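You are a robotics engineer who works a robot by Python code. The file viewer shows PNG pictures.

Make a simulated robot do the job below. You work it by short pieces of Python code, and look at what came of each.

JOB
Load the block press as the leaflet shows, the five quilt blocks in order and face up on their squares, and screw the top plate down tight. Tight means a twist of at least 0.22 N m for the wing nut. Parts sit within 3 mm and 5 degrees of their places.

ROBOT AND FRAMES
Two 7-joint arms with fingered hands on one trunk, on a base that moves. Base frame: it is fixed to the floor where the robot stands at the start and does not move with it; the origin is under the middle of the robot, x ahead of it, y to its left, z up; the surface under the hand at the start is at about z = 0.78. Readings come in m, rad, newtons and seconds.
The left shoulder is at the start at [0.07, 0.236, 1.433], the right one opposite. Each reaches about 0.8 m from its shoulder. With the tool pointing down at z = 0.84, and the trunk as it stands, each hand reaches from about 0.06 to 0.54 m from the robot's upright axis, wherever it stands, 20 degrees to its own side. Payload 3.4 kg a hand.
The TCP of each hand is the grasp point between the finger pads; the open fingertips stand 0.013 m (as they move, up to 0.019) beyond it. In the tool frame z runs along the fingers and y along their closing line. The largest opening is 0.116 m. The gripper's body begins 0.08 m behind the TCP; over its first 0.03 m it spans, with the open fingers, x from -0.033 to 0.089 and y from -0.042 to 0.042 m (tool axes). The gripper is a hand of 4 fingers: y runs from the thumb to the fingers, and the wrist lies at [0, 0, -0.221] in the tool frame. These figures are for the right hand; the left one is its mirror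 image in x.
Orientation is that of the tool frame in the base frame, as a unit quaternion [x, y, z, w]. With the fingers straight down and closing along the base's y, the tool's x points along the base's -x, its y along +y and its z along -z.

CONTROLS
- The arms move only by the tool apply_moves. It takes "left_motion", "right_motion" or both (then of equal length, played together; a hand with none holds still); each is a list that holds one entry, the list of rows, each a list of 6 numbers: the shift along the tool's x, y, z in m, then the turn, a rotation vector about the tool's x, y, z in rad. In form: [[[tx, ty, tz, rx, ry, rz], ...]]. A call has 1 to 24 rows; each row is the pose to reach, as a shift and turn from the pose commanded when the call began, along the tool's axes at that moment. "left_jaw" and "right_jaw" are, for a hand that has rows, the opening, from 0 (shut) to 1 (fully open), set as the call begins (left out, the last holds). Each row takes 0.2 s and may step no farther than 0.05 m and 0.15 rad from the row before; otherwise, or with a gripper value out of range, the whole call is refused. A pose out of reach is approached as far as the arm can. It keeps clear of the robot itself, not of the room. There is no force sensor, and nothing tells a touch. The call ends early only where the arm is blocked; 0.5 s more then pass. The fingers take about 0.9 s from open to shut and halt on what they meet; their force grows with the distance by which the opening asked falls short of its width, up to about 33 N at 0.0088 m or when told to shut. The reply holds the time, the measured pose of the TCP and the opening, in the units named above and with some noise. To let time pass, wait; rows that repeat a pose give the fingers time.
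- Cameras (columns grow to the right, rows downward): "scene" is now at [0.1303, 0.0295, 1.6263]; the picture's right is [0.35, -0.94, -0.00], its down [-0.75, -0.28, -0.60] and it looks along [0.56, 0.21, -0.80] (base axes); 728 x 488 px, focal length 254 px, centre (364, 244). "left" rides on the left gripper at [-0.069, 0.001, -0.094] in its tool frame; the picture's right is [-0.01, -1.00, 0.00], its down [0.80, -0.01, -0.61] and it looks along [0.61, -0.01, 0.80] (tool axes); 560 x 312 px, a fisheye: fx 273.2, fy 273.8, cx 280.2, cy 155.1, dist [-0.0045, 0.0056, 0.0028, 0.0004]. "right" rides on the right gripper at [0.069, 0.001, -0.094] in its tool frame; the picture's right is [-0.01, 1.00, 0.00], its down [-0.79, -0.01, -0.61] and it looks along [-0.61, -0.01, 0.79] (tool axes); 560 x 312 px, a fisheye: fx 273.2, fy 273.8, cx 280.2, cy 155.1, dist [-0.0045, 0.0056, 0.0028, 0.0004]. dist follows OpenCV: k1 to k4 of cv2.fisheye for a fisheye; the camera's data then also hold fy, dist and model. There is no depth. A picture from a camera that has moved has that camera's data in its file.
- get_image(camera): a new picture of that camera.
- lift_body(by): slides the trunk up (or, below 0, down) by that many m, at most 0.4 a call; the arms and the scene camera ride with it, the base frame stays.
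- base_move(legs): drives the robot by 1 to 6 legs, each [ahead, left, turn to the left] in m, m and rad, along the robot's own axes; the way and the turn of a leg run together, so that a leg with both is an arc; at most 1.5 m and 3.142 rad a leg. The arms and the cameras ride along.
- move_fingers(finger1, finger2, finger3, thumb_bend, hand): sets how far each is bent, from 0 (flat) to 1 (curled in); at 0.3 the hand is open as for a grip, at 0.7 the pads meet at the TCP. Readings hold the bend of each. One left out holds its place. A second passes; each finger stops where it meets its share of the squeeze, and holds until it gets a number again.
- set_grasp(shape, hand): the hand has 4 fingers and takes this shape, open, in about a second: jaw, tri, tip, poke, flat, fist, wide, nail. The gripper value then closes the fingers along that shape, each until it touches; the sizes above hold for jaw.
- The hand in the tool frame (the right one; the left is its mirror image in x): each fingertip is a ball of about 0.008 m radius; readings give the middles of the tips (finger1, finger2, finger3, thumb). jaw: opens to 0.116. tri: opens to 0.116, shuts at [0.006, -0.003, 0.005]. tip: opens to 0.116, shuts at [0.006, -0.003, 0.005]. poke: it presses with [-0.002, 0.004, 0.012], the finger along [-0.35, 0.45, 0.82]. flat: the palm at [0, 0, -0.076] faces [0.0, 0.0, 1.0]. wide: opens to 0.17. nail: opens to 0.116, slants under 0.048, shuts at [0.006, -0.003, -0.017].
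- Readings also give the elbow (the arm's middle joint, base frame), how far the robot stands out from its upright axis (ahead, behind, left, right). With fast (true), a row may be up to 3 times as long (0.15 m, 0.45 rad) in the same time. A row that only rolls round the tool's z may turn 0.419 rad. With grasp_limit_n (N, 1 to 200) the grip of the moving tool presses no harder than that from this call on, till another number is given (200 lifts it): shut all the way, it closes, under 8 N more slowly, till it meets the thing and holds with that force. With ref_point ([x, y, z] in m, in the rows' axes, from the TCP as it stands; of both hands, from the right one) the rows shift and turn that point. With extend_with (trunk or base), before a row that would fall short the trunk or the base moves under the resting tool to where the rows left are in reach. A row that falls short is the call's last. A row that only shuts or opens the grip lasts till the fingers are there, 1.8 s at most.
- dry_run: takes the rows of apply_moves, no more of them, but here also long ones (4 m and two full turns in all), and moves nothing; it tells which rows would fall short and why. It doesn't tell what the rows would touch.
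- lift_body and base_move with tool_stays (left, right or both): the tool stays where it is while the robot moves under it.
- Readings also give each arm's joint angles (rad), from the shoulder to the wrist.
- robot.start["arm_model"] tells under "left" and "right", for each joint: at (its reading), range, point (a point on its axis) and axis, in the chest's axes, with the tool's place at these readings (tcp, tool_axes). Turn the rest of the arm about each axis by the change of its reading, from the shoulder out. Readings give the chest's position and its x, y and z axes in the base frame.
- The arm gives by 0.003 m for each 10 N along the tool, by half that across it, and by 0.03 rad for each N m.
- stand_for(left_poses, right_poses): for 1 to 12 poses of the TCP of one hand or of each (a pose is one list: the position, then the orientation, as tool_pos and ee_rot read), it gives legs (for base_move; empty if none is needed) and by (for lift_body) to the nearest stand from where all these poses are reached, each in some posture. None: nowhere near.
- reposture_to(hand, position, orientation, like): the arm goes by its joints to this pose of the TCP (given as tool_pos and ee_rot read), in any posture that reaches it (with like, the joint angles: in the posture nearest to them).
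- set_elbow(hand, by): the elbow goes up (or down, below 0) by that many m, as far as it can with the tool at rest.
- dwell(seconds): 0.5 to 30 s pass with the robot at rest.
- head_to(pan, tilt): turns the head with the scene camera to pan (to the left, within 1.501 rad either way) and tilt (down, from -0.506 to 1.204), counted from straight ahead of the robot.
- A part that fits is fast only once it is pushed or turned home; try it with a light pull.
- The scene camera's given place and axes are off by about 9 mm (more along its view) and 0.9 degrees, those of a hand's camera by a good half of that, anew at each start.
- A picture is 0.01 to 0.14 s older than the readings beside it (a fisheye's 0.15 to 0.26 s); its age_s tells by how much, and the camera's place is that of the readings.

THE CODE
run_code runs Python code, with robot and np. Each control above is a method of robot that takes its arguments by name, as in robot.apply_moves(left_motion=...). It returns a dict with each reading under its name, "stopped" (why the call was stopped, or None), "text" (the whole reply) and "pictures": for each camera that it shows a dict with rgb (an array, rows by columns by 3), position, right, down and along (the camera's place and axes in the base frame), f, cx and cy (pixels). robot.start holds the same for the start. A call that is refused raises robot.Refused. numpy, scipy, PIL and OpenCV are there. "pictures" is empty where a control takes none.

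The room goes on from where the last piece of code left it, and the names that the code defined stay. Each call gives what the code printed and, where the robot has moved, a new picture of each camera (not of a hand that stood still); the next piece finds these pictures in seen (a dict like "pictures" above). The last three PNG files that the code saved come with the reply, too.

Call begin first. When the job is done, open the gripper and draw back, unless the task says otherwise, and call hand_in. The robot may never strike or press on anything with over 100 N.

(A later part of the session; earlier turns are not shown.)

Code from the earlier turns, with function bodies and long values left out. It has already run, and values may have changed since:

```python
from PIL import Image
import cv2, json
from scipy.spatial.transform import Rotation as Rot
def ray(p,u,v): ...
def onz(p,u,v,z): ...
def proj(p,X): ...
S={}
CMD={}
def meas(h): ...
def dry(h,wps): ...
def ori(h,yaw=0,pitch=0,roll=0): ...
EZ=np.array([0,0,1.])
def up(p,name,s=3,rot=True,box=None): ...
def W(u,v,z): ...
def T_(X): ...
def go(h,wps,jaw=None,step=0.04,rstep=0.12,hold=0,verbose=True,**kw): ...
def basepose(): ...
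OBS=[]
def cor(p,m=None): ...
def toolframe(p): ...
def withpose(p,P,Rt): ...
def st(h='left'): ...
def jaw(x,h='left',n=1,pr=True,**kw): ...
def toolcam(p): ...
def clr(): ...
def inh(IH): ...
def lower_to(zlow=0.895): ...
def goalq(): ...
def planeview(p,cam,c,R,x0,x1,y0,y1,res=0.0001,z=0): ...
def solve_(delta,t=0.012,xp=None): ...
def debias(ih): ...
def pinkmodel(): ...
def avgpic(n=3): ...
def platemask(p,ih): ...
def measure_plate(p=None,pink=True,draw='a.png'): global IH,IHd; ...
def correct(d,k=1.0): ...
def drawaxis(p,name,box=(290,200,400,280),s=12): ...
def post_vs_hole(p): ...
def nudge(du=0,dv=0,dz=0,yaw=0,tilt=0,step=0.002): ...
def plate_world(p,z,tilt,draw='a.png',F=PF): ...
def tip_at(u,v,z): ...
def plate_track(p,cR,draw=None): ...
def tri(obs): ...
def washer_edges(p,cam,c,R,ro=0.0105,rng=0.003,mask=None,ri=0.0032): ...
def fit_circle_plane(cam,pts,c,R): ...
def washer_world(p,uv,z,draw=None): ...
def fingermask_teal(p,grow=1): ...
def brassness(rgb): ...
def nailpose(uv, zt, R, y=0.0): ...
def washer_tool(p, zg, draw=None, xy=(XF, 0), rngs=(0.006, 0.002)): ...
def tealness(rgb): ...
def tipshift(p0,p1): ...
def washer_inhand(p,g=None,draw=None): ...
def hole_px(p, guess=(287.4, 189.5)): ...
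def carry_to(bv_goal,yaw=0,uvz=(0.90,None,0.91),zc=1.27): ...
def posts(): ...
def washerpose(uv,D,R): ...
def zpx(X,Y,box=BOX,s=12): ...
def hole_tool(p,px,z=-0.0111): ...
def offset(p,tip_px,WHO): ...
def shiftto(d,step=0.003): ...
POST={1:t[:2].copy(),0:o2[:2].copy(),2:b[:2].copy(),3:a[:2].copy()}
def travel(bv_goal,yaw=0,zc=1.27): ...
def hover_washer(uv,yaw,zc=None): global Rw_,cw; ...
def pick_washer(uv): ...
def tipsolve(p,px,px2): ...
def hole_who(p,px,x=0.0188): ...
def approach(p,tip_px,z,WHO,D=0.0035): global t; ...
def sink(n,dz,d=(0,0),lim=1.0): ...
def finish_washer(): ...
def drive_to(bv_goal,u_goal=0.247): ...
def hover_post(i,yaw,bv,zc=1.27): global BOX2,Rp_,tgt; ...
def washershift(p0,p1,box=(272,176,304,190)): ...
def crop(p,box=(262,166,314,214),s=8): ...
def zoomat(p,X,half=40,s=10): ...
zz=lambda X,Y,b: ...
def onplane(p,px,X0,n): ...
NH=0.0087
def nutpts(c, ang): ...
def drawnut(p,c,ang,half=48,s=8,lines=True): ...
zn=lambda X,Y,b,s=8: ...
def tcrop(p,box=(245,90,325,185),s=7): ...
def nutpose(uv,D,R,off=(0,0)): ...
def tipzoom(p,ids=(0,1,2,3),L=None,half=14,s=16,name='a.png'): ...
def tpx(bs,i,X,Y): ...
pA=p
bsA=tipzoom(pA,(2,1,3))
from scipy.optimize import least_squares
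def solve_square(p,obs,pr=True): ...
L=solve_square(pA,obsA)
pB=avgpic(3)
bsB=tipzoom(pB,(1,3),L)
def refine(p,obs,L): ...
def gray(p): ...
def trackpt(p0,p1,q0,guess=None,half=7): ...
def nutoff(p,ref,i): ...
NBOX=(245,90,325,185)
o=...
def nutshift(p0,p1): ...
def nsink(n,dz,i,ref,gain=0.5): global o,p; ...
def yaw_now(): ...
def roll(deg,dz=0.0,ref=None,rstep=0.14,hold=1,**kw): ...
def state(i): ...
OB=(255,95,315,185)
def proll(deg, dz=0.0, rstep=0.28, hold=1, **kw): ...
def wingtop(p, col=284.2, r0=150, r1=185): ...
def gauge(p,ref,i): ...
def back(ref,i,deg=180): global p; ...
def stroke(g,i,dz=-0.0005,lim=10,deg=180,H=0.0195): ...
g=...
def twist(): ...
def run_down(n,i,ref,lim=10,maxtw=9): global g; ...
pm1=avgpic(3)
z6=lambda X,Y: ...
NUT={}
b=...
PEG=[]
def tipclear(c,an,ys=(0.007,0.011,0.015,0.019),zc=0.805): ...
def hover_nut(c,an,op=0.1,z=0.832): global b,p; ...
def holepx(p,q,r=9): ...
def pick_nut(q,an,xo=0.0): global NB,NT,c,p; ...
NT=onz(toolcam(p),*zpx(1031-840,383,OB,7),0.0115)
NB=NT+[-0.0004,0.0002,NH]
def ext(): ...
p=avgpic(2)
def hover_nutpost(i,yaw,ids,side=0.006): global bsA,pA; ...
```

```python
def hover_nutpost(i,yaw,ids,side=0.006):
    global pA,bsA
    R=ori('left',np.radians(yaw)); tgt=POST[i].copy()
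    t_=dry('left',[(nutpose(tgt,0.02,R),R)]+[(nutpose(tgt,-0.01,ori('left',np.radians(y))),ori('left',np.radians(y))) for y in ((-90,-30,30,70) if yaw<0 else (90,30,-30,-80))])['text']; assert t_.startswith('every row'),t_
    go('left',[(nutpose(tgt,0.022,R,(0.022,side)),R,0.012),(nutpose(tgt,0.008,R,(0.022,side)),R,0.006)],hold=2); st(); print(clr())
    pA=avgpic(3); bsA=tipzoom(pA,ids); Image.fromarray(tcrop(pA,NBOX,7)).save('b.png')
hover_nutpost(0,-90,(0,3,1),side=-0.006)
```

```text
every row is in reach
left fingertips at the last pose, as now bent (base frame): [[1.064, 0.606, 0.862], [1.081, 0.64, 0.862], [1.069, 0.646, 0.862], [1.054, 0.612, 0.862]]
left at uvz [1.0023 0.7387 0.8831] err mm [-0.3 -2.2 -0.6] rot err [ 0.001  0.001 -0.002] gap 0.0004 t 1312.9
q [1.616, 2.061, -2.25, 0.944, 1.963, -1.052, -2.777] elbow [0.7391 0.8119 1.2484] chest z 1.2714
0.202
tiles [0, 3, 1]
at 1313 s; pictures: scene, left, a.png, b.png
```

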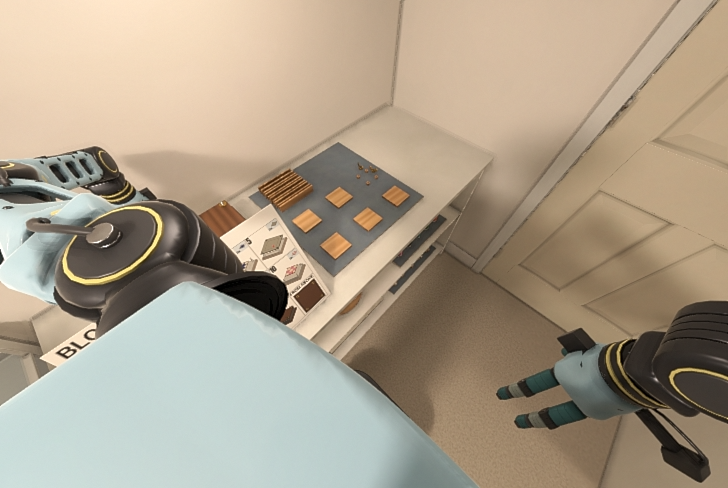

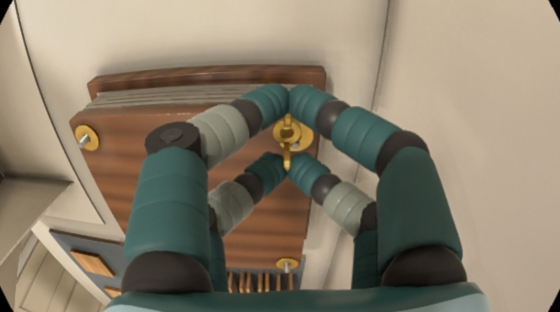

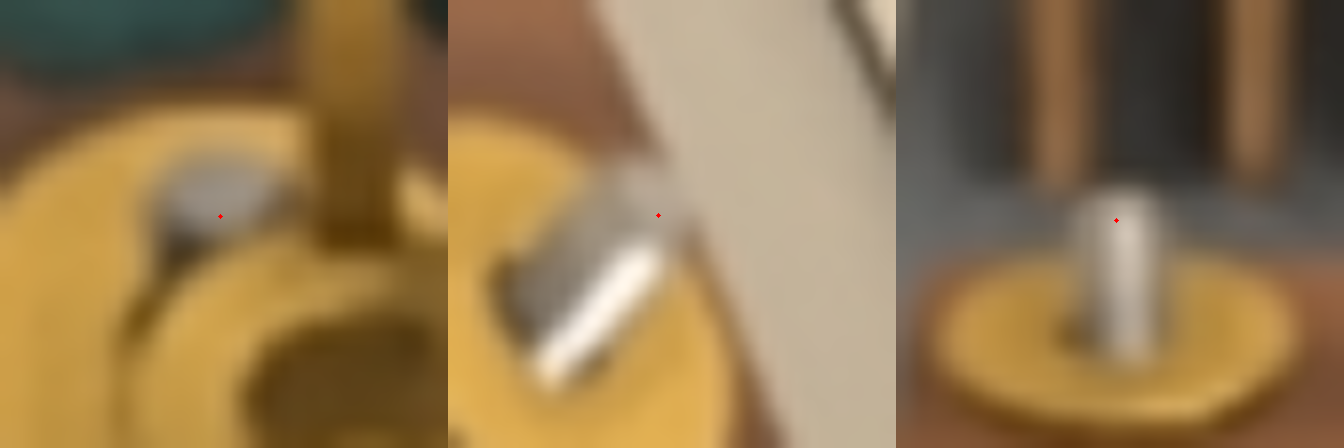

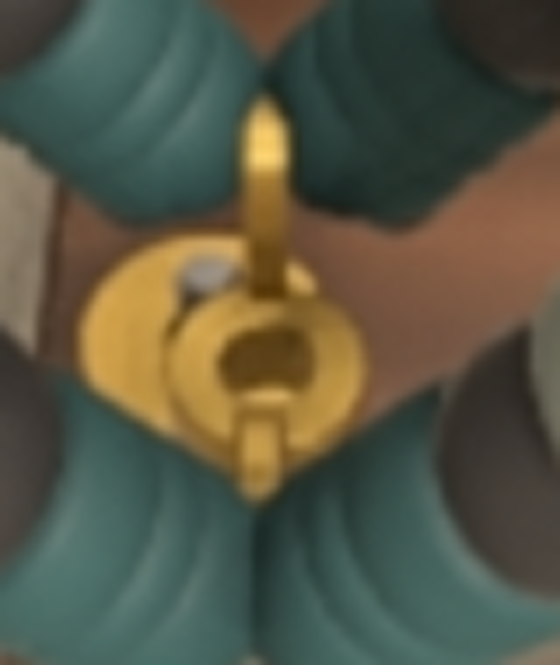

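```python
print(S['left_fingertips'],S['left_bend'])
for q in OBS[-12:]: print(np.round(q['tips'][:,1]*1e3,1), np.round(q['tips'][:,0]*1e3,1), np.round(q['tips'][:,2]*1e3,1))
def drawnut_tool(p,c,rv=(0,0,0),box=(258,105,314,180),s=12):
    cam=toolcam(p); im=cv2.resize(p['rgb'][box[1]:box[3],box[0]:box[2]],None,fx=s,fy=s,interpolation=cv2.INTER_CUBIC).copy()
    Rn=Rot.from_rotvec(rv); a=np.linspace(0,2*np.pi,33); LL=[]
    for r,h in ((0.007,0),(0.0032,0),(0.0032,NH)): LL.append(np.c_[r*np.cos(a),r*np.sin(a),h+0*a])
    prof=np.array([(6.5,0),(10.2,9.2),(12.8,11),(16.3,10),(17.2,8.3),(16,0)])*1e-3
    for sg in (1,-1):
        for y in (0.0015,-0.0015): LL.append(np.c_[sg*prof[:,0],y+0*prof[:,0],-prof[:,1]])
    for l in LL:
        q=(proj(cam,Rn.apply(l)+c)-box[:2]+0.5)*s; cv2.polylines(im,[np.round(q*4).astype(np.int32)],False,(255,0,0),1,cv2.LINE_AA,2)
    return im[::-1,::-1]
hp=zpx(267,363,NBOX,7)
Image.fromarray(np.hstack([drawnut_tool(pA,onz(toolcam(pA),*hp,z)) for z in (0.0115,0.0092)])).save('a.png')
print([onz(toolcam(pA),*hp,z) for z in (0.0115,0.0092)])
```

```text
[[-0.0191, 0.006, 0.004], [0.0197, 0.0067, 0.0048], [0.0186, -0.0074, 0.0042], [-0.0178, -0.0059, 0.0045]] [0.71, 0.71, 0.71, 0.71]
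[ 14.2  12.6 -13.5 -13.8] [-19.4  19.6  19.2 -18.5] [4.6 5.  5.  4.2]
[ 14.2  12.6 -13.5 -13.8] [-19.4  19.6  19.2 -18.5] [4.6 5.  5.  4.2]
[ 14.2  12.6 -13.5 -13.8] [-19.4  19.6  19.2 -18.5] [4.6 5.  5.  4.2]
[ 6.9  6.7 -7.4 -7. ] [-19.6  19.7  18.6 -18.8] [4.4 4.8 4.2 3.6]
[ 6.9  6.7 -7.4 -7. ] [-19.6  19.7  18.6 -18.8] [4.4 4.8 4.2 3.6]
[ 6.9  6.7 -7.4 -7. ] [-19.6  19.7  18.6 -18.8] [4.4 4.8 4.2 3.6]
[ 6.9  6.7 -7.4 -7. ] [-19.6  19.7  18.6 -18.8] [4.4 4.8 4.2 3.6]
[ 6.   6.7 -7.4 -5.9] [-19.1  19.7  18.6 -17.8] [4.  4.8 4.2 4.5]
[ 6.   6.7 -7.4 -5.9] [-19.1  19.7  18.6 -17.8] [4.  4.8 4.2 4.5]
[ 6.   6.7 -7.4 -5.9] [-19.1  19.7  18.6 -17.8] [4.  4.8 4.2 4.5]
[ 6.   6.7 -7.4 -5.9] [-19.1  19.7  18.6 -17.8] [4.  4.8 4.2 4.5]
[ 6.   6.7 -7.4 -5.9] [-19.1  19.7  18.6 -17.8] [4.  4.8 4.2 4.5]
[array([ 0.0026, -0.0002,  0.0115]), array([ 0.0011, -0.0001,  0.0092])]
at 1313 s; pictures: a.png
```

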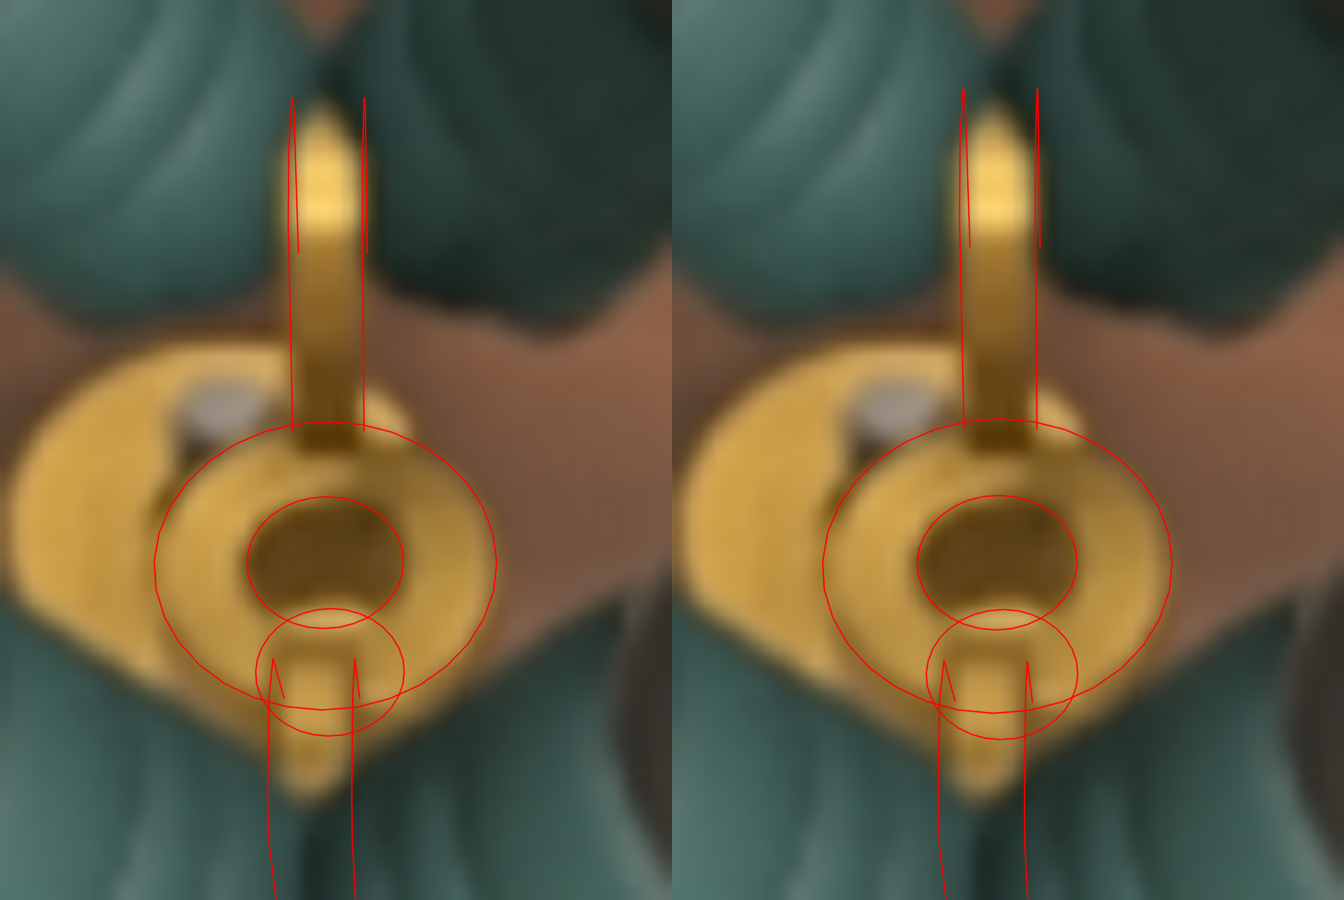

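```python
def over_post(i,obs,ids):
    global L,pB,bsB
    L=solve_square(pA,obs); print({k:T_(L[k]) for k in L})
    P,Rt=toolframe(pA); d=L[i]+0.004*EZ-(P+Rt@NB); print('move',T_(d))
    go('left',[(CMD['left'][0]+d+0.003*EZ,None,0.005),(CMD['left'][0]+d,None,0.003)],hold=2)
    pB=avgpic(3); bsB=tipzoom(pB,ids,L); Image.fromarray(tcrop(pB,NBOX,7)).save('b.png')
NT=onz(toolcam(pA),*hp,0.0113); NB=NT+[-0.0002,0.0,NH]
over_post(0,{0:tpx(bsA,0,218,195),3:tpx(bsA,3,640,197),1:tpx(bsA,1,1119,203)},(3,1))
```

```text
square [ 0.9335  0.6426  0.8555 -0.0089 -0.0051 -0.0003] res [-0.1  0.5 -0.3 -0.2  0.4 -0.6 -1.3 -0.1 -0. ]
{0: array([1.0091, 0.7171, 0.8551]), 1: array([1.0077, 0.5666, 0.8559]), 2: array([0.8578, 0.5683, 0.8558]), 3: array([0.8592, 0.7182, 0.8551])}
move [ 0.0058 -0.0202 -0.0046]
left at uvz [1.0092 0.7204 0.8802] err mm [ 0.9 -0.3  1.1] rot err [ 0.     0.    -0.002] gap 0.0017 t 1315.5
tiles [3, 1]
at 1316 s; pictures: scene, left, a.png, b.png
```

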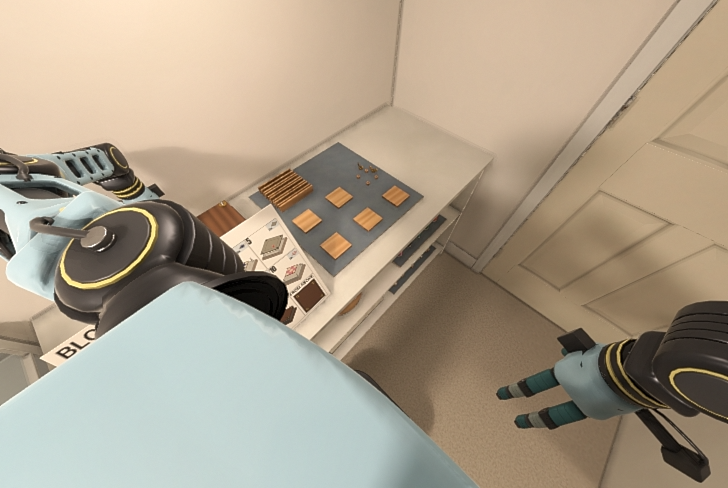

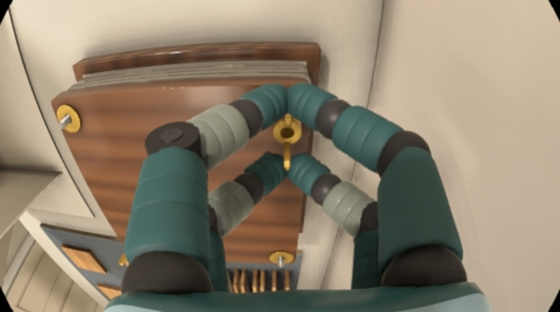

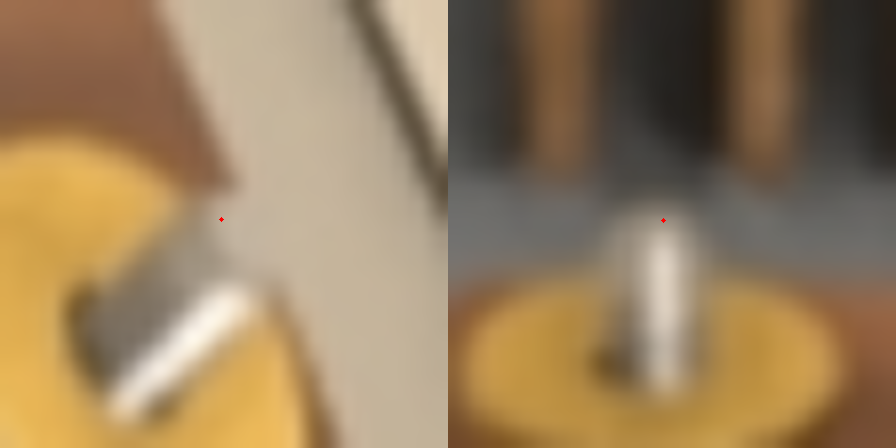

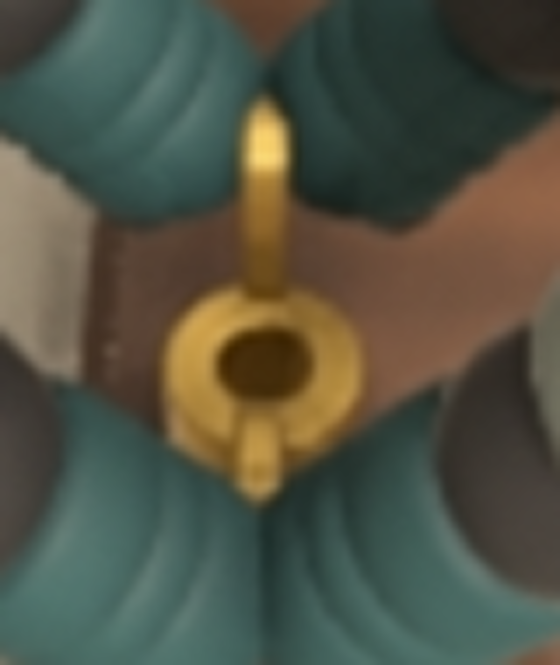

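```python
from scipy.ndimage import map_coordinates
def rimfit(p,X0,r0=0.011,span=0.0025,dbg=False):
    cam=cor(p); im=p['rgb'].astype(np.float32); ch=cv2.GaussianBlur(im[...,1]-im[...,2]+0.3*(im[...,0]-im[...,2]),(0,0),0.5); X=np.array(X0,float)
    for it in range(2):
        a=np.linspace(0,2*np.pi,48,endpoint=False); rs=r0+np.linspace(-span,span,41); pts=[]
        for an_ in a:
            dv=W(np.cos(an_),np.sin(an_),0); px=proj(cam,X+rs[:,None]*dv); v=map_coordinates(ch,[px[:,1],px[:,0]],order=1)
            gr=np.convolve(v,[-1,-1,-1,0,1,1,1],'same'); gr[:4]=0; gr[-4:]=0; k=np.argmax(gr)
            if gr[k]>25 and v[:6].mean()>55: w=np.clip(gr-0.6*gr[k],0,None); w[np.abs(np.arange(41)-k)>7]=0; pts.append(T_((w@rs/w.sum())*dv)[:2])
        pts=np.array(pts); s=least_squares(lambda x:np.r_[(np.linalg.norm(pts-x[:2],axis=1)-x[2])*1e3,(x[2]-r0)*1e3],[0,0,r0],loss='cauchy',f_scale=0.2,x_scale=1e-3)
        X=X+W(s.x[0],s.x[1],0)
    if dbg: print('rim',T_(X),len(pts),round(s.x[2]*1e3,2),round(np.median(np.abs(s.fun)),2))
    return X,proj(cam,[X])[0]
def setref(p,ids):
    global LW
    LW={k:rimfit(p,L[k]-0.0087*EZ,dbg=True)[0] for k in ids}
def vispose(p,dbg=False):
    return refine(p,{k:rimfit(p,LW[k],dbg=dbg)[1] for k in LW},LW)
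setref(pA,(3,1)); print({k:T_(LW[k]-L[k])*1e3 for k in LW})
P,Rt=vispose(pB,True); print('rims',T_(P+Rt@NB-L[0])*1e3)
refB=(pB,{3:tpx(bsB,3,234,235),1:tpx(bsB,1,660,222)}); print('tips',nutoff(pB,refB,0)*1e3)
P,Rt=toolframe(pB); print('read',T_(P+Rt@NB-L[0])*1e3)
```

```text
rim [0.8593 0.7188 0.8464] 40 11.02 0.1
rim [1.0082 0.5678 0.8472] 15 11.07 0.23
{3: array([ 0.0787,  0.5385, -8.7   ]), 1: array([ 0.5454,  1.1783, -8.7   ])}
rim [0.8591 0.7195 0.8464] 42 11.08 0.11
rim [1.0089 0.5685 0.8472] 17 11.2 0.15
rims [0.1674 0.5716 3.9725]
tips [0.4831 0.6843 3.9437]
read [0.6693 1.7143 4.3868]
at 1316 s; pictures: none, as the robot has not moved
```

```python
def off(p,i): P,Rt=vispose(p); return T_(P+Rt@NB-L[i])
def nsink(n,dz,i,gain=0.6):
    global o,p
    ims=[]
    for k in range(n):
        shiftto([-o[0]*gain,-o[1]*gain,-dz]); p=avgpic(2); o=off(p,i); c=T_(CMD['left'][0]+CMD['left'][1].apply(NB)-L[i]); hq=proj(toolcam(p),[NT])[0]; ns=np.round(trackpt(pB,p,hq,half=8)-hq,2)
        print('vis',np.round(o*1e3,2),'cmd',np.round(c*1e3,2),ns); ims.append(tcrop(p,(262,100,312,180),5))
        if o[2]-c[2]-dz0>0.0011 or np.abs(ns).max()>1.5: print('contact'); break
    Image.fromarray(np.hstack(ims)).save('a.png')
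o=off(pB,0); dz0=o[2]-T_(CMD['left'][0]+CMD['left'][1].apply(NB)-L[0])[2]; print(dz0)
nsink(8,0.0011,0)
```

```text
3.864994740676586e-05
vis [-0.8   0.68  2.92] cmd [-0.68  0.98  2.83] [0.16 0.19]
vis [-0.37  0.58  1.85] cmd [-0.2   0.57  1.73] [0.18 0.19]
vis [-0.2  -0.24  0.94] cmd [0.02 0.22 0.63] [0.18 0.18]
vis [-0.   -0.21  0.32] cmd [ 0.14  0.37 -0.47] [-0.1   0.24]
vis [ 0.7   0.07 -1.24] cmd [ 0.14  0.49 -1.57] [-0.29  0.01]
vis [ 0.1   0.03 -2.33] cmd [-0.28  0.45 -2.67] [-0.58  0.14]
vis [-0.15  0.66 -3.58] cmd [-0.34  0.44 -3.77] [0.03 1.  ]
vis [-0.23  0.67 -3.98] cmd [-0.25  0.04 -4.87] [0.12 1.68]
contact
at 1325 s; pictures: scene, left, a.png
```

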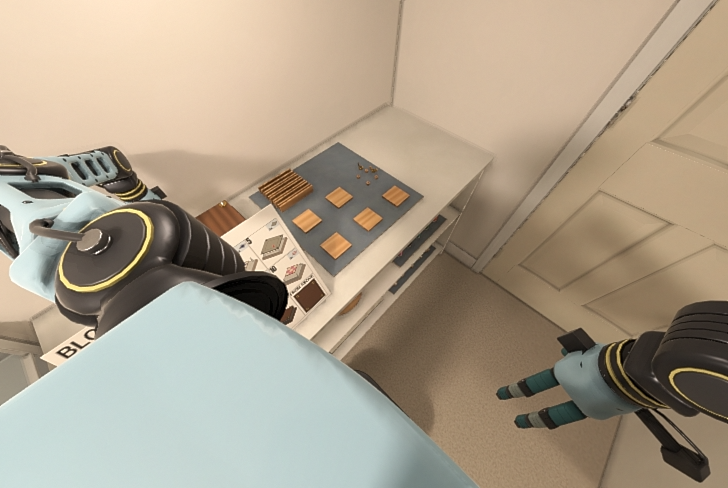

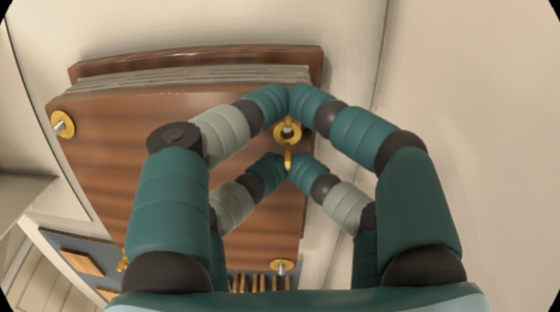

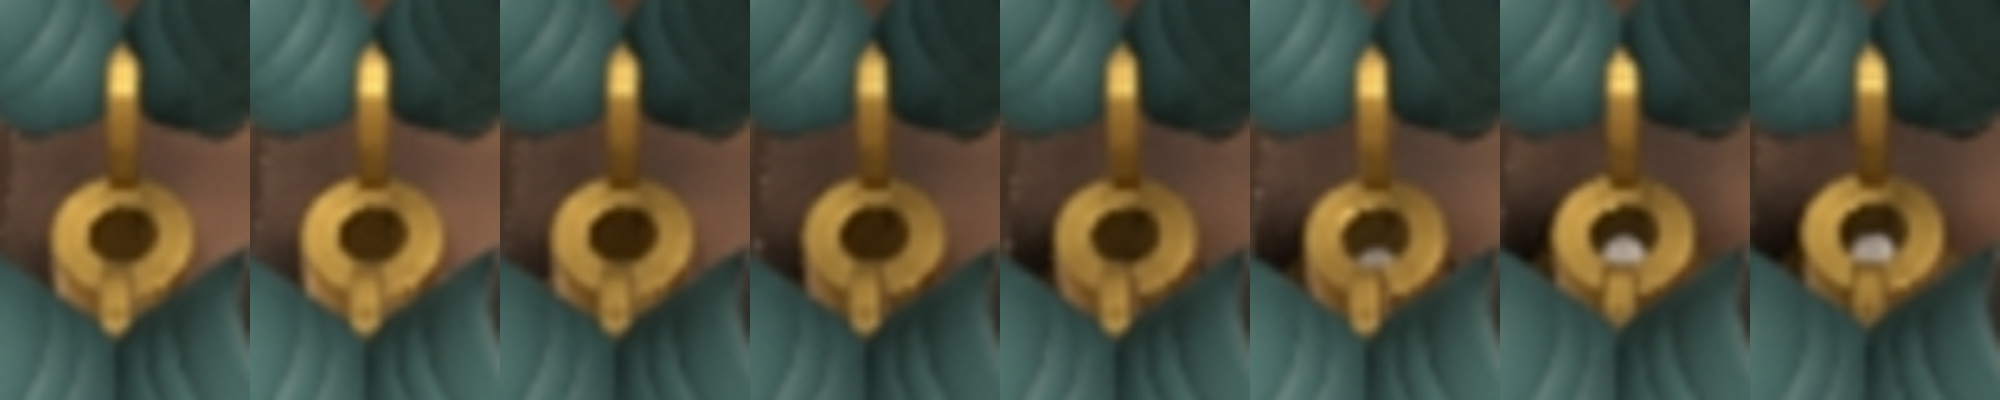

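```python
def gauge(p,i):
    P,Rt=vispose(p); cam=cor(withpose(p,P,Rt)); ex=Rt[:,0]; pin=Rt.T@(L[i]-P)
    try:
        q=wingtop(p,col=proj(cam,[L[i]+0.0163*ex+0.012*EZ])[0][0])
        d=ray(cam,*q); o_=np.array(cam['position']); X=o_+d*((L[i]+0.0163*ex-o_)@ex)/(d@ex)
        base=X[2]-0.0102-NH-L[i][2]; lag=np.degrees(-(Rt.T@(X-L[i]))[1]/0.0163)
    except Exception: base=lag=np.nan
    g=(base,pin,P[2]-(L[i][2]+base),lag)
    print('gauge base %.2f  post in tool %s  tcp over base %.2f lag %.0f t %.0f'%(g[0]*1e3,np.round(g[1]*1e3,1),g[2]*1e3,lag,S['clock'])); return g
def centre(g,H=0.0195):
    e=np.array([g[1][0],g[1][1]-0.0005,g[2]-H])
    assert np.abs(e).max()<0.005,e
    if np.abs(e).max()>0.0006: go('left',[(CMD['left'][0]+CMD['left'][1].apply(e),None,0.003)],hold=0,verbose=False)
def stroke2(i,first=False,endview=True,lim=10):
    # one half turn; the gauge picture is taken at the end (endview) or at the start of the stroke
    global g,p
    centre(g)
    if endview: proll(180,0,rstep=0.4)
    jaw(0.0,n=1,pr=False,grasp_limit_n=lim)
    if first: shiftto([0,0,-0.0009])
    proll(-180,-0.0005); tw=twist(); print('   twist',np.round(tw,1),'q',S['left_joint angles'][4:])
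    jaw(0.28,n=1,pr=False)
    if not endview: proll(180,0,rstep=0.4)
    p=avgpic(2); g=gauge(p,i); return tw
jaw(0.28,n=2); p=avgpic(2); g=gauge(p,0); ims=[tcrop(p,OB,6)]
for k in range(2):
    stroke2(0,first=True); ims.append(tcrop(p,OB,6))
Image.fromarray(np.hstack(ims)).save('a.png')
```

```text
jaw 0.28 bend [0.59, 0.59, 0.59, 0.59] gap 0.0327 [[-0.0182, 0.0238, 0.0032], [0.0192, 0.0247, 0.0057], [0.0188, -0.0237, 0.0038], [-0.019, -0.0238, 0.0042]] t 1325.9
gauge base -3.90  post in tool [ 2.2 -0.5 15.5]  tcp over base 19.35 lag 2 t 1326
   twist [ 3.2 13.1 14.7] q [2.061, -1.031, -2.8]
gauge base -3.84  post in tool [-0.4  0.  14.3]  tcp over base 18.19 lag 3 t 1337
   twist [ 6.6 13.3 14.6] q [2.016, -1.04, -2.789]
gauge base -4.43  post in tool [-0.2  1.1 14.5]  tcp over base 18.95 lag 5 t 1348
at 1348 s; pictures: scene, left, a.png
```

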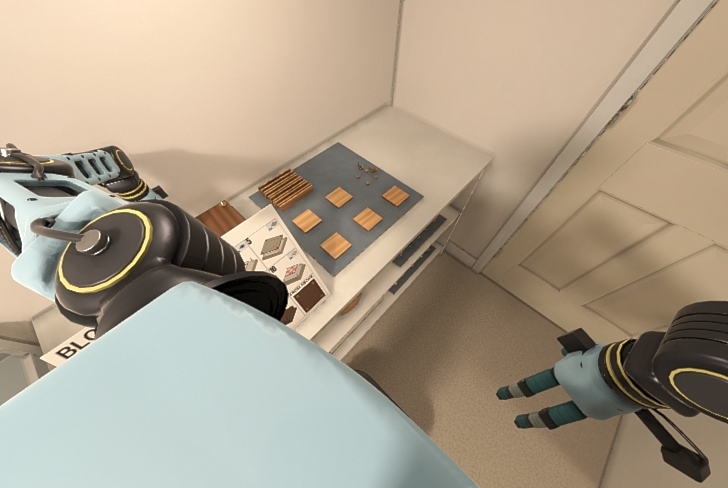

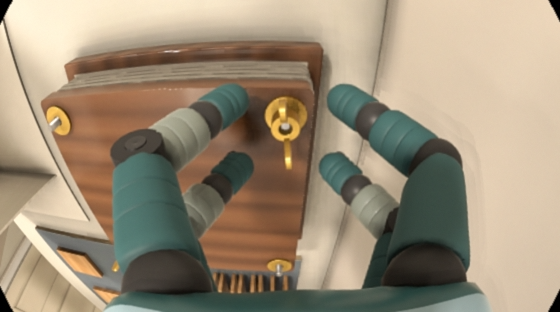

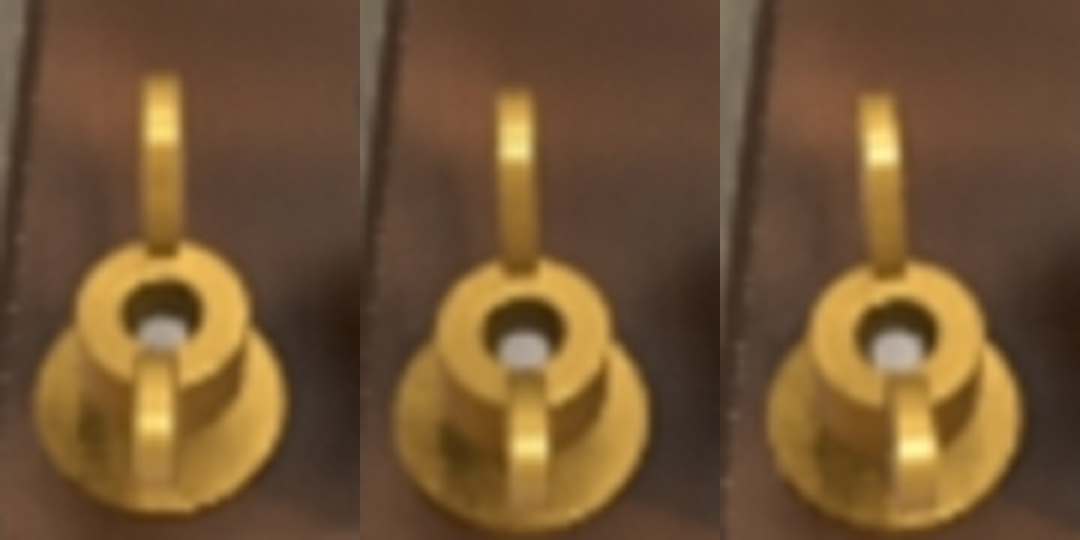

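```python
def run_down(n,i,endview,stop=-0.00745):
    ims=[]
    for k in range(n):
        tw=stroke2(i,endview=endview); ims.append(tcrop(p,OB,4))
        if abs(tw[0])>9.5 or min(tw[1:])<10 or not (abs(g[3])<12): print('resistance'); break
        if g[0]<stop: print('near seat'); break
    Image.fromarray(np.hstack(ims)).save('a.png')
run_down(7,0,True)
```

```text
twist [ 4.8 12.6 14. ] q [2.011, -1.037, -2.775]
gauge base -5.18  post in tool [ 0.4 -0.4 14.2]  tcp over base 19.42 lag 4 t 1357
   twist [ 2.9 13.6 13.2] q [2.021, -1.038, -2.78]
gauge base -4.87  post in tool [ 0.   0.9 14.2]  tcp over base 19.10 lag 5 t 1367
   twist [ 3.5 12.4 14.2] q [2.005, -1.049, -2.78]
gauge base -5.22  post in tool [ 0.2  1.3 14.6]  tcp over base 19.76 lag 5 t 1377
   twist [ 2.4 13.8 13. ] q [1.955, -1.056, -2.77]
gauge base -6.16  post in tool [-0.   0.4 12.6]  tcp over base 18.75 lag 4 t 1387
   twist [ 2.1 11.4 14.4] q [1.941, -1.068, -2.772]
gauge base -6.24  post in tool [-0.6  0.7 13.4]  tcp over base 19.66 lag 5 t 1397
   twist [ 3.7 13.2 13.7] q [1.908, -1.077, -2.761]
gauge base -7.02  post in tool [-0.5 -0.  12.5]  tcp over base 19.48 lag 4 t 1406
   twist [ 4.  13.4 13.7] q [1.916, -1.079, -2.766]
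gauge base -7.65  post in tool [ 0.2  0.2 12. ]  tcp over base 19.68 lag 6 t 1415
near seat
at 1415 s; pictures: scene, a.png
```

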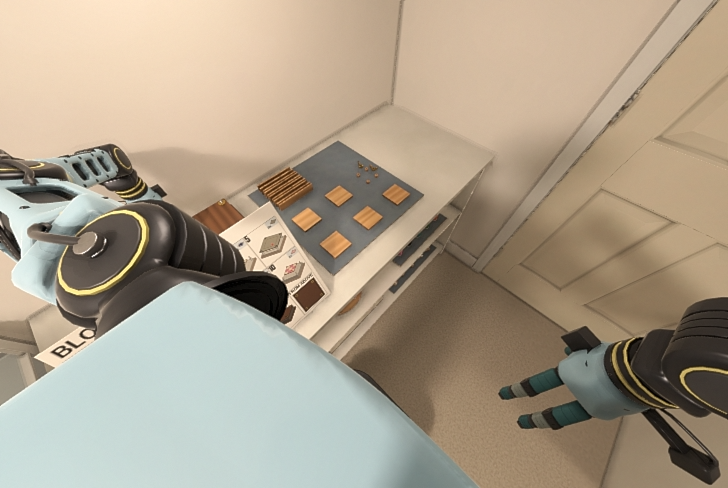

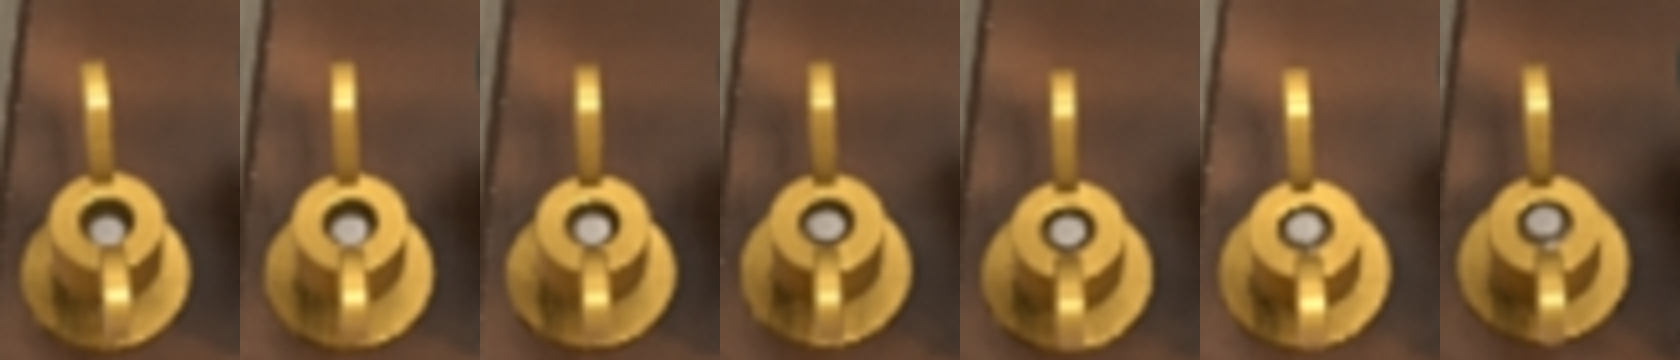

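```python
def seat(i,y0=90,y1=-90,stepdeg=15,maxtw=11,lim=10):
    global p
    proll(y0-yaw_now() if abs(y0-yaw_now())<=200 else 0,0,rstep=0.4) if abs(y0-yaw_now())>0.5 else None
    jaw(0.0,n=1,pr=False,grasp_limit_n=lim); ims=[]
    while yaw_now()>y1+1:
        proll(-stepdeg,-0.001*stepdeg/360,rstep=0.14); tw=twist(); P,R=meas('left')
        print(round(yaw_now()),'twist',np.round(tw,1),'rot err',round((R*CMD['left'][1].inv()).as_rotvec()[2],4))
        if tw[0]>maxtw or min(tw[1:])<10: 
            p=avgpic(2); Image.fromarray(tcrop(p,NBOX,7)).save('a.png'); return True
    return False
centre(g); r=seat(0); print(r)
```

```text
75 twist [ 1.7 14.2 13.8] rot err 0.0006
60 twist [ 1.7 14.2 13.8] rot err 0.0047
45 twist [ 1.7 14.2 13.8] rot err -0.0005
30 twist [ 1.8 13.9 13.7] rot err -0.001
15 twist [ 1.8 13.9 13.7] rot err -0.0005
0 twist [ 1.8 13.9 13.7] rot err 0.001
-15 twist [ 2.  13.7 13.7] rot err 0.007
-30 twist [ 1.6 14.2 13.7] rot err -0.0007
-45 twist [ 2.3 14.2 12.8] rot err 0.0014
-60 twist [ 2.9 14.2 13.7] rot err 0.0053
-75 twist [ 3.9 12.9 13.7] rot err -0.0006
-90 twist [ 3.2 12.9 13.2] rot err 0.0007
False
at 1433 s; pictures: scene, left
```

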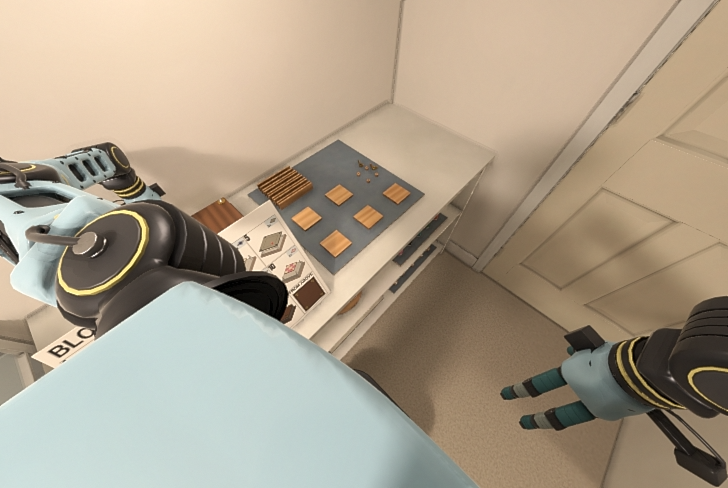

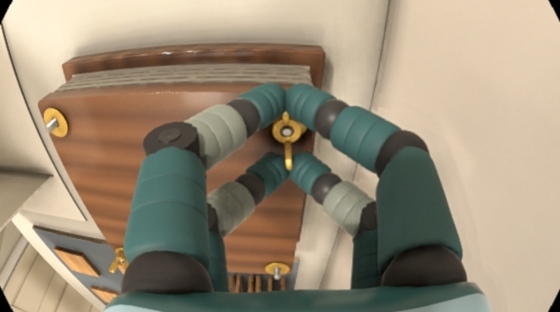

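```python
jaw(0.28,n=1,pr=False); p=avgpic(2); g=gauge(p,0); st(); print(basepose(),T_(S['chest position']),clr())
centre(g); r=seat(0); print(r)
```

```text
gauge base -7.64  post in tool [-0.1 -0.2 12.5]  tcp over base 20.13 lag 6 t 1434
q [1.773, 2.025, -2.293, 0.88, 1.868, -1.1, -2.749] elbow [0.7426 0.7974 1.2191] chest z 1.2578
[ 0.2525  0.7783 -1.577 ] [0.2538 0.7758 1.2578] 0.18
75 twist [ 9.7 11.4 12.5] rot err -0.0022
60 twist [16.2  8.8 13.9] rot err 0.0002
True
at 1442 s; pictures: scene, left, a.png
```

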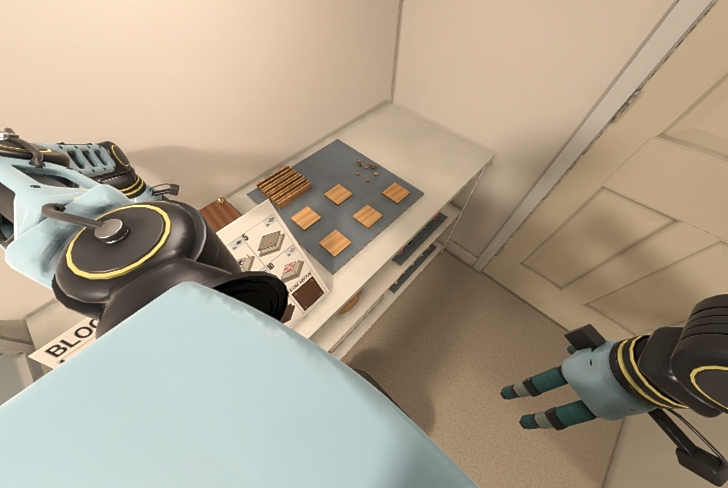

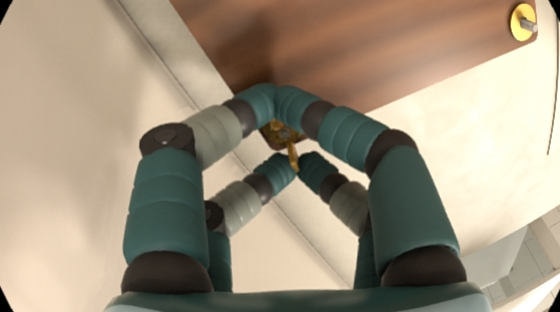

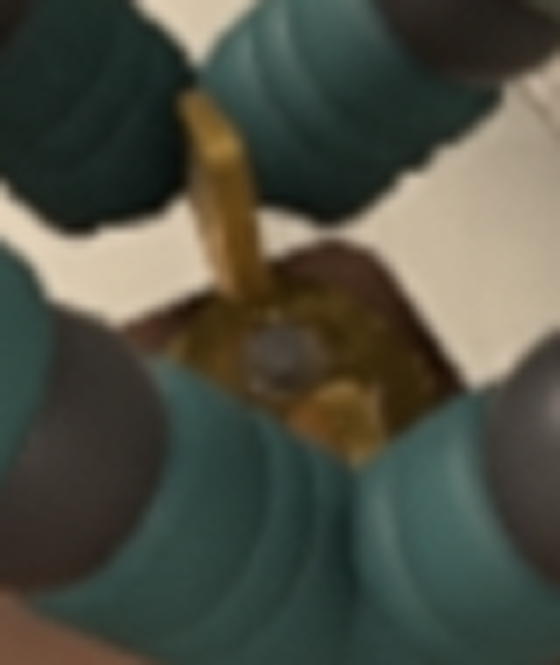

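```python
jaw(0.28,n=2,pr=False); p=avgpic(2); im=tcrop(p,(235,85,335,185),6)
shiftto([0,0,0.03],0.008)
travel(0.27,yaw=0,zc=1.27)
c,an=NUT[1]; hover_nut(c,an)
Image.fromarray(im).save('b.png')
```

```text
chest [0.2528 0.7767 1.2724]
q [1.234, 2.244, -1.95, 1.651, 1.768, -0.922, -0.693] elbow [0.7198 0.8481 1.3101] chest z 1.2724
base u,v,h [ 0.2431  0.2695 -1.58  ] t 1452.7
tool [0.8893 0.1668 0.9109] leaflet 0.329
every row is in reach
left fingertips at the last pose, as now bent (base frame): [[0.83, 0.018, 0.802], [0.866, 0.007, 0.801], [0.875, 0.032, 0.801], [0.839, 0.045, 0.801]]
left at uvz [0.8483 0.0997 0.8326] err mm [1.2 1.2 0.6] rot err [ 0.004 -0.     0.001] gap 0.0119 t 1457.0
q [1.243, 1.95, -2.129, 1.627, 1.688, -0.705, -0.649] elbow [0.7405 0.2719 1.2832] chest z 1.2719
at 1457 s; pictures: scene, right, left, a.png, b.png
```

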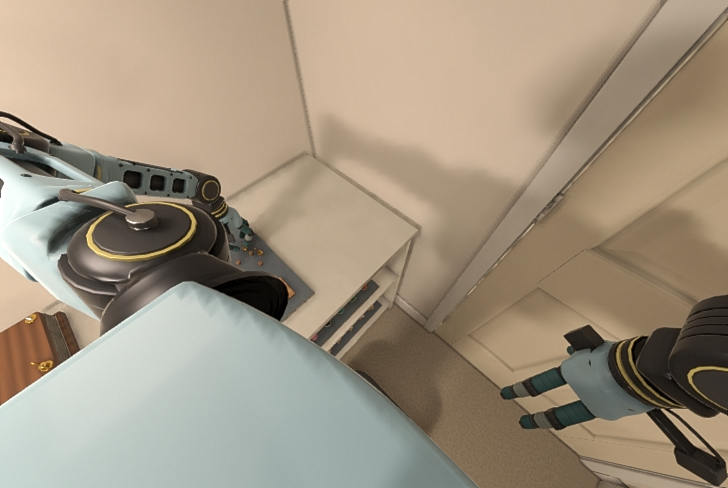

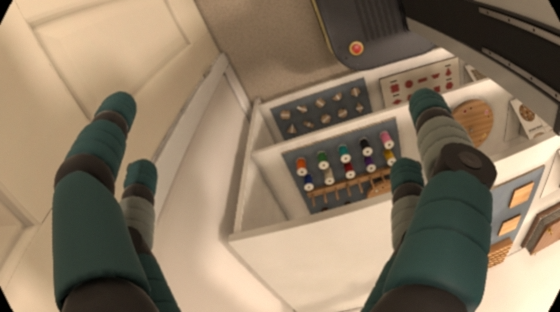

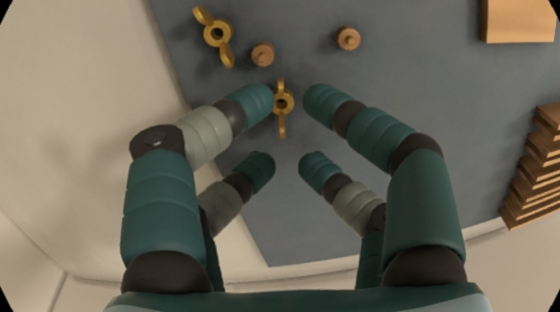

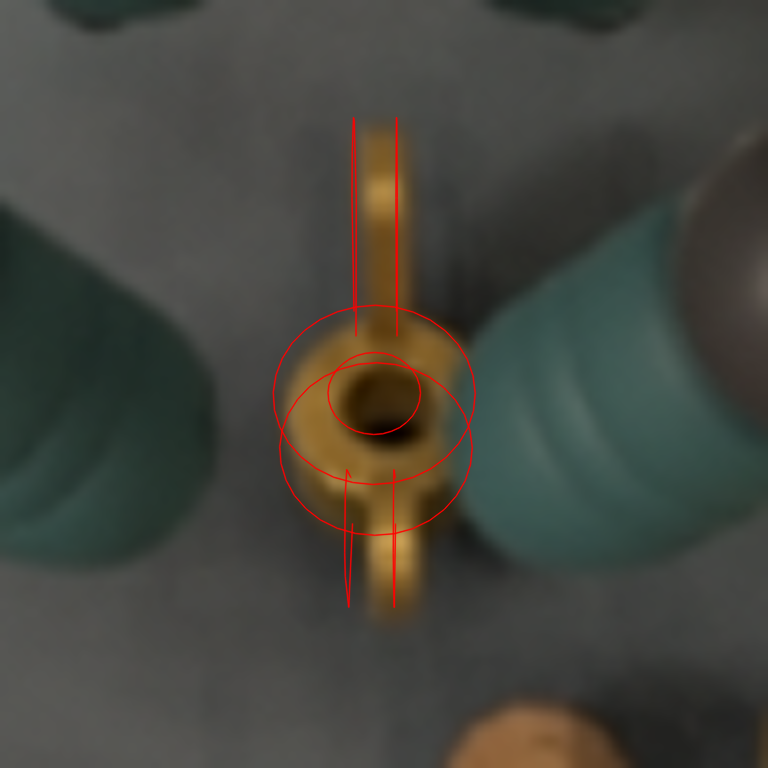

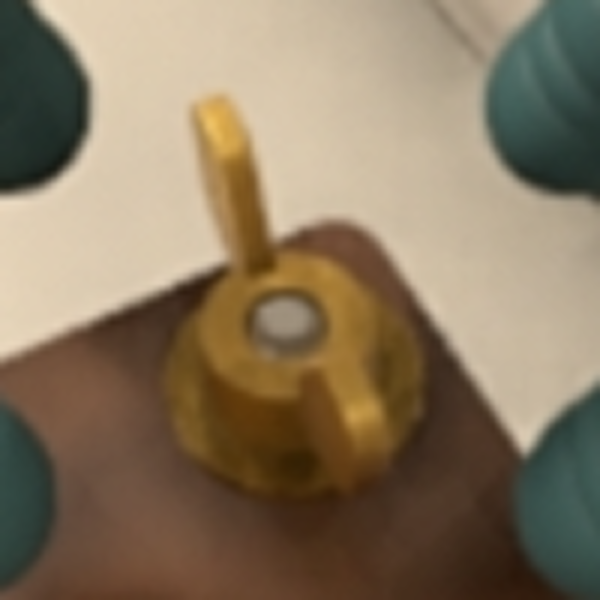

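```python
up(p,'a.png',12,True,box=(240,30,300,120))
cam=cor(p); cn=T_(onz(cam,*zn(388,407,b),0.7975)); print(cn)
print('peg top by triangulation',tri([(pm1,z6(1050,543)),(p,(262.7,56.3))]))
pg=T_(onz(cam,262.7,56.3,0.7980)); print(pg)
PEG[1]=pg
for xo in (0,-0.001): print(xo,tipclear(cn-xo*np.array([np.cos(an),np.sin(an),0]),an,ys=(0.007,0.010,0.0135)))
```

```text
[0.8459 0.0978 0.7975]
peg top by triangulation (array([0.8174, 0.0952, 0.7974]), [0.25, 0.25])
[0.817  0.0953 0.798 ]
0 [np.float64(-0.8), np.float64(-1.1), np.float64(-0.5)]
-0.001 [np.float64(-0.3), np.float64(-0.5), np.float64(-0.0)]
at 1457 s; pictures: a.png
```

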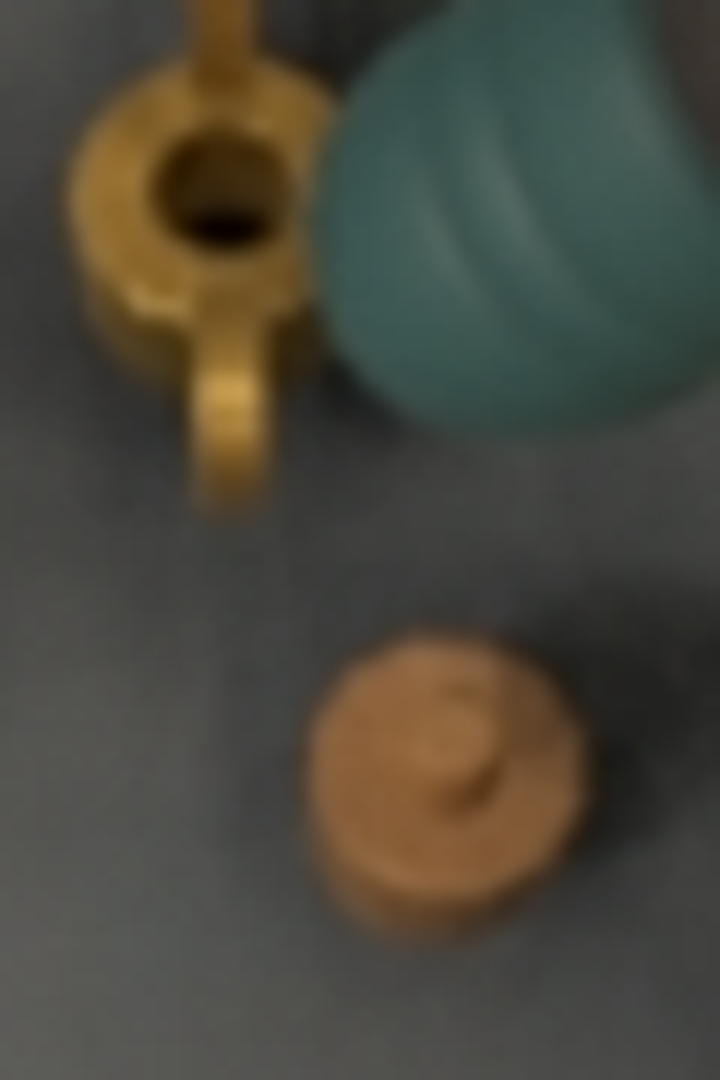

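```python
X3=W(*cn); jaw(0.17,n=3,pr=False)
proll(0-yaw_now(),rstep=0.14); p=avgpic(2)
q=holepx(p,proj(cor(p),[X3])[0]); print(q,T_(onz(cor(p),*q,0.7975)))
e=pick_nut(q,0.0,xo=-0.0005)
```

```text
[282.2256 102.4332] [0.846  0.0983 0.7975]
nut in tool [-0.1  0.2 12. ] [285.5705 127.3377]
jaw 0.0 bend [0.7, 0.71, 0.7, 0.71] gap 0.0 [[-0.0191, 0.0073, 0.0042], [0.0185, 0.0057, 0.0046], [0.0186, -0.0069, 0.005], [-0.019, -0.006, 0.0048]] t 1463.7
at 1466 s; pictures: scene, left, a.png
```

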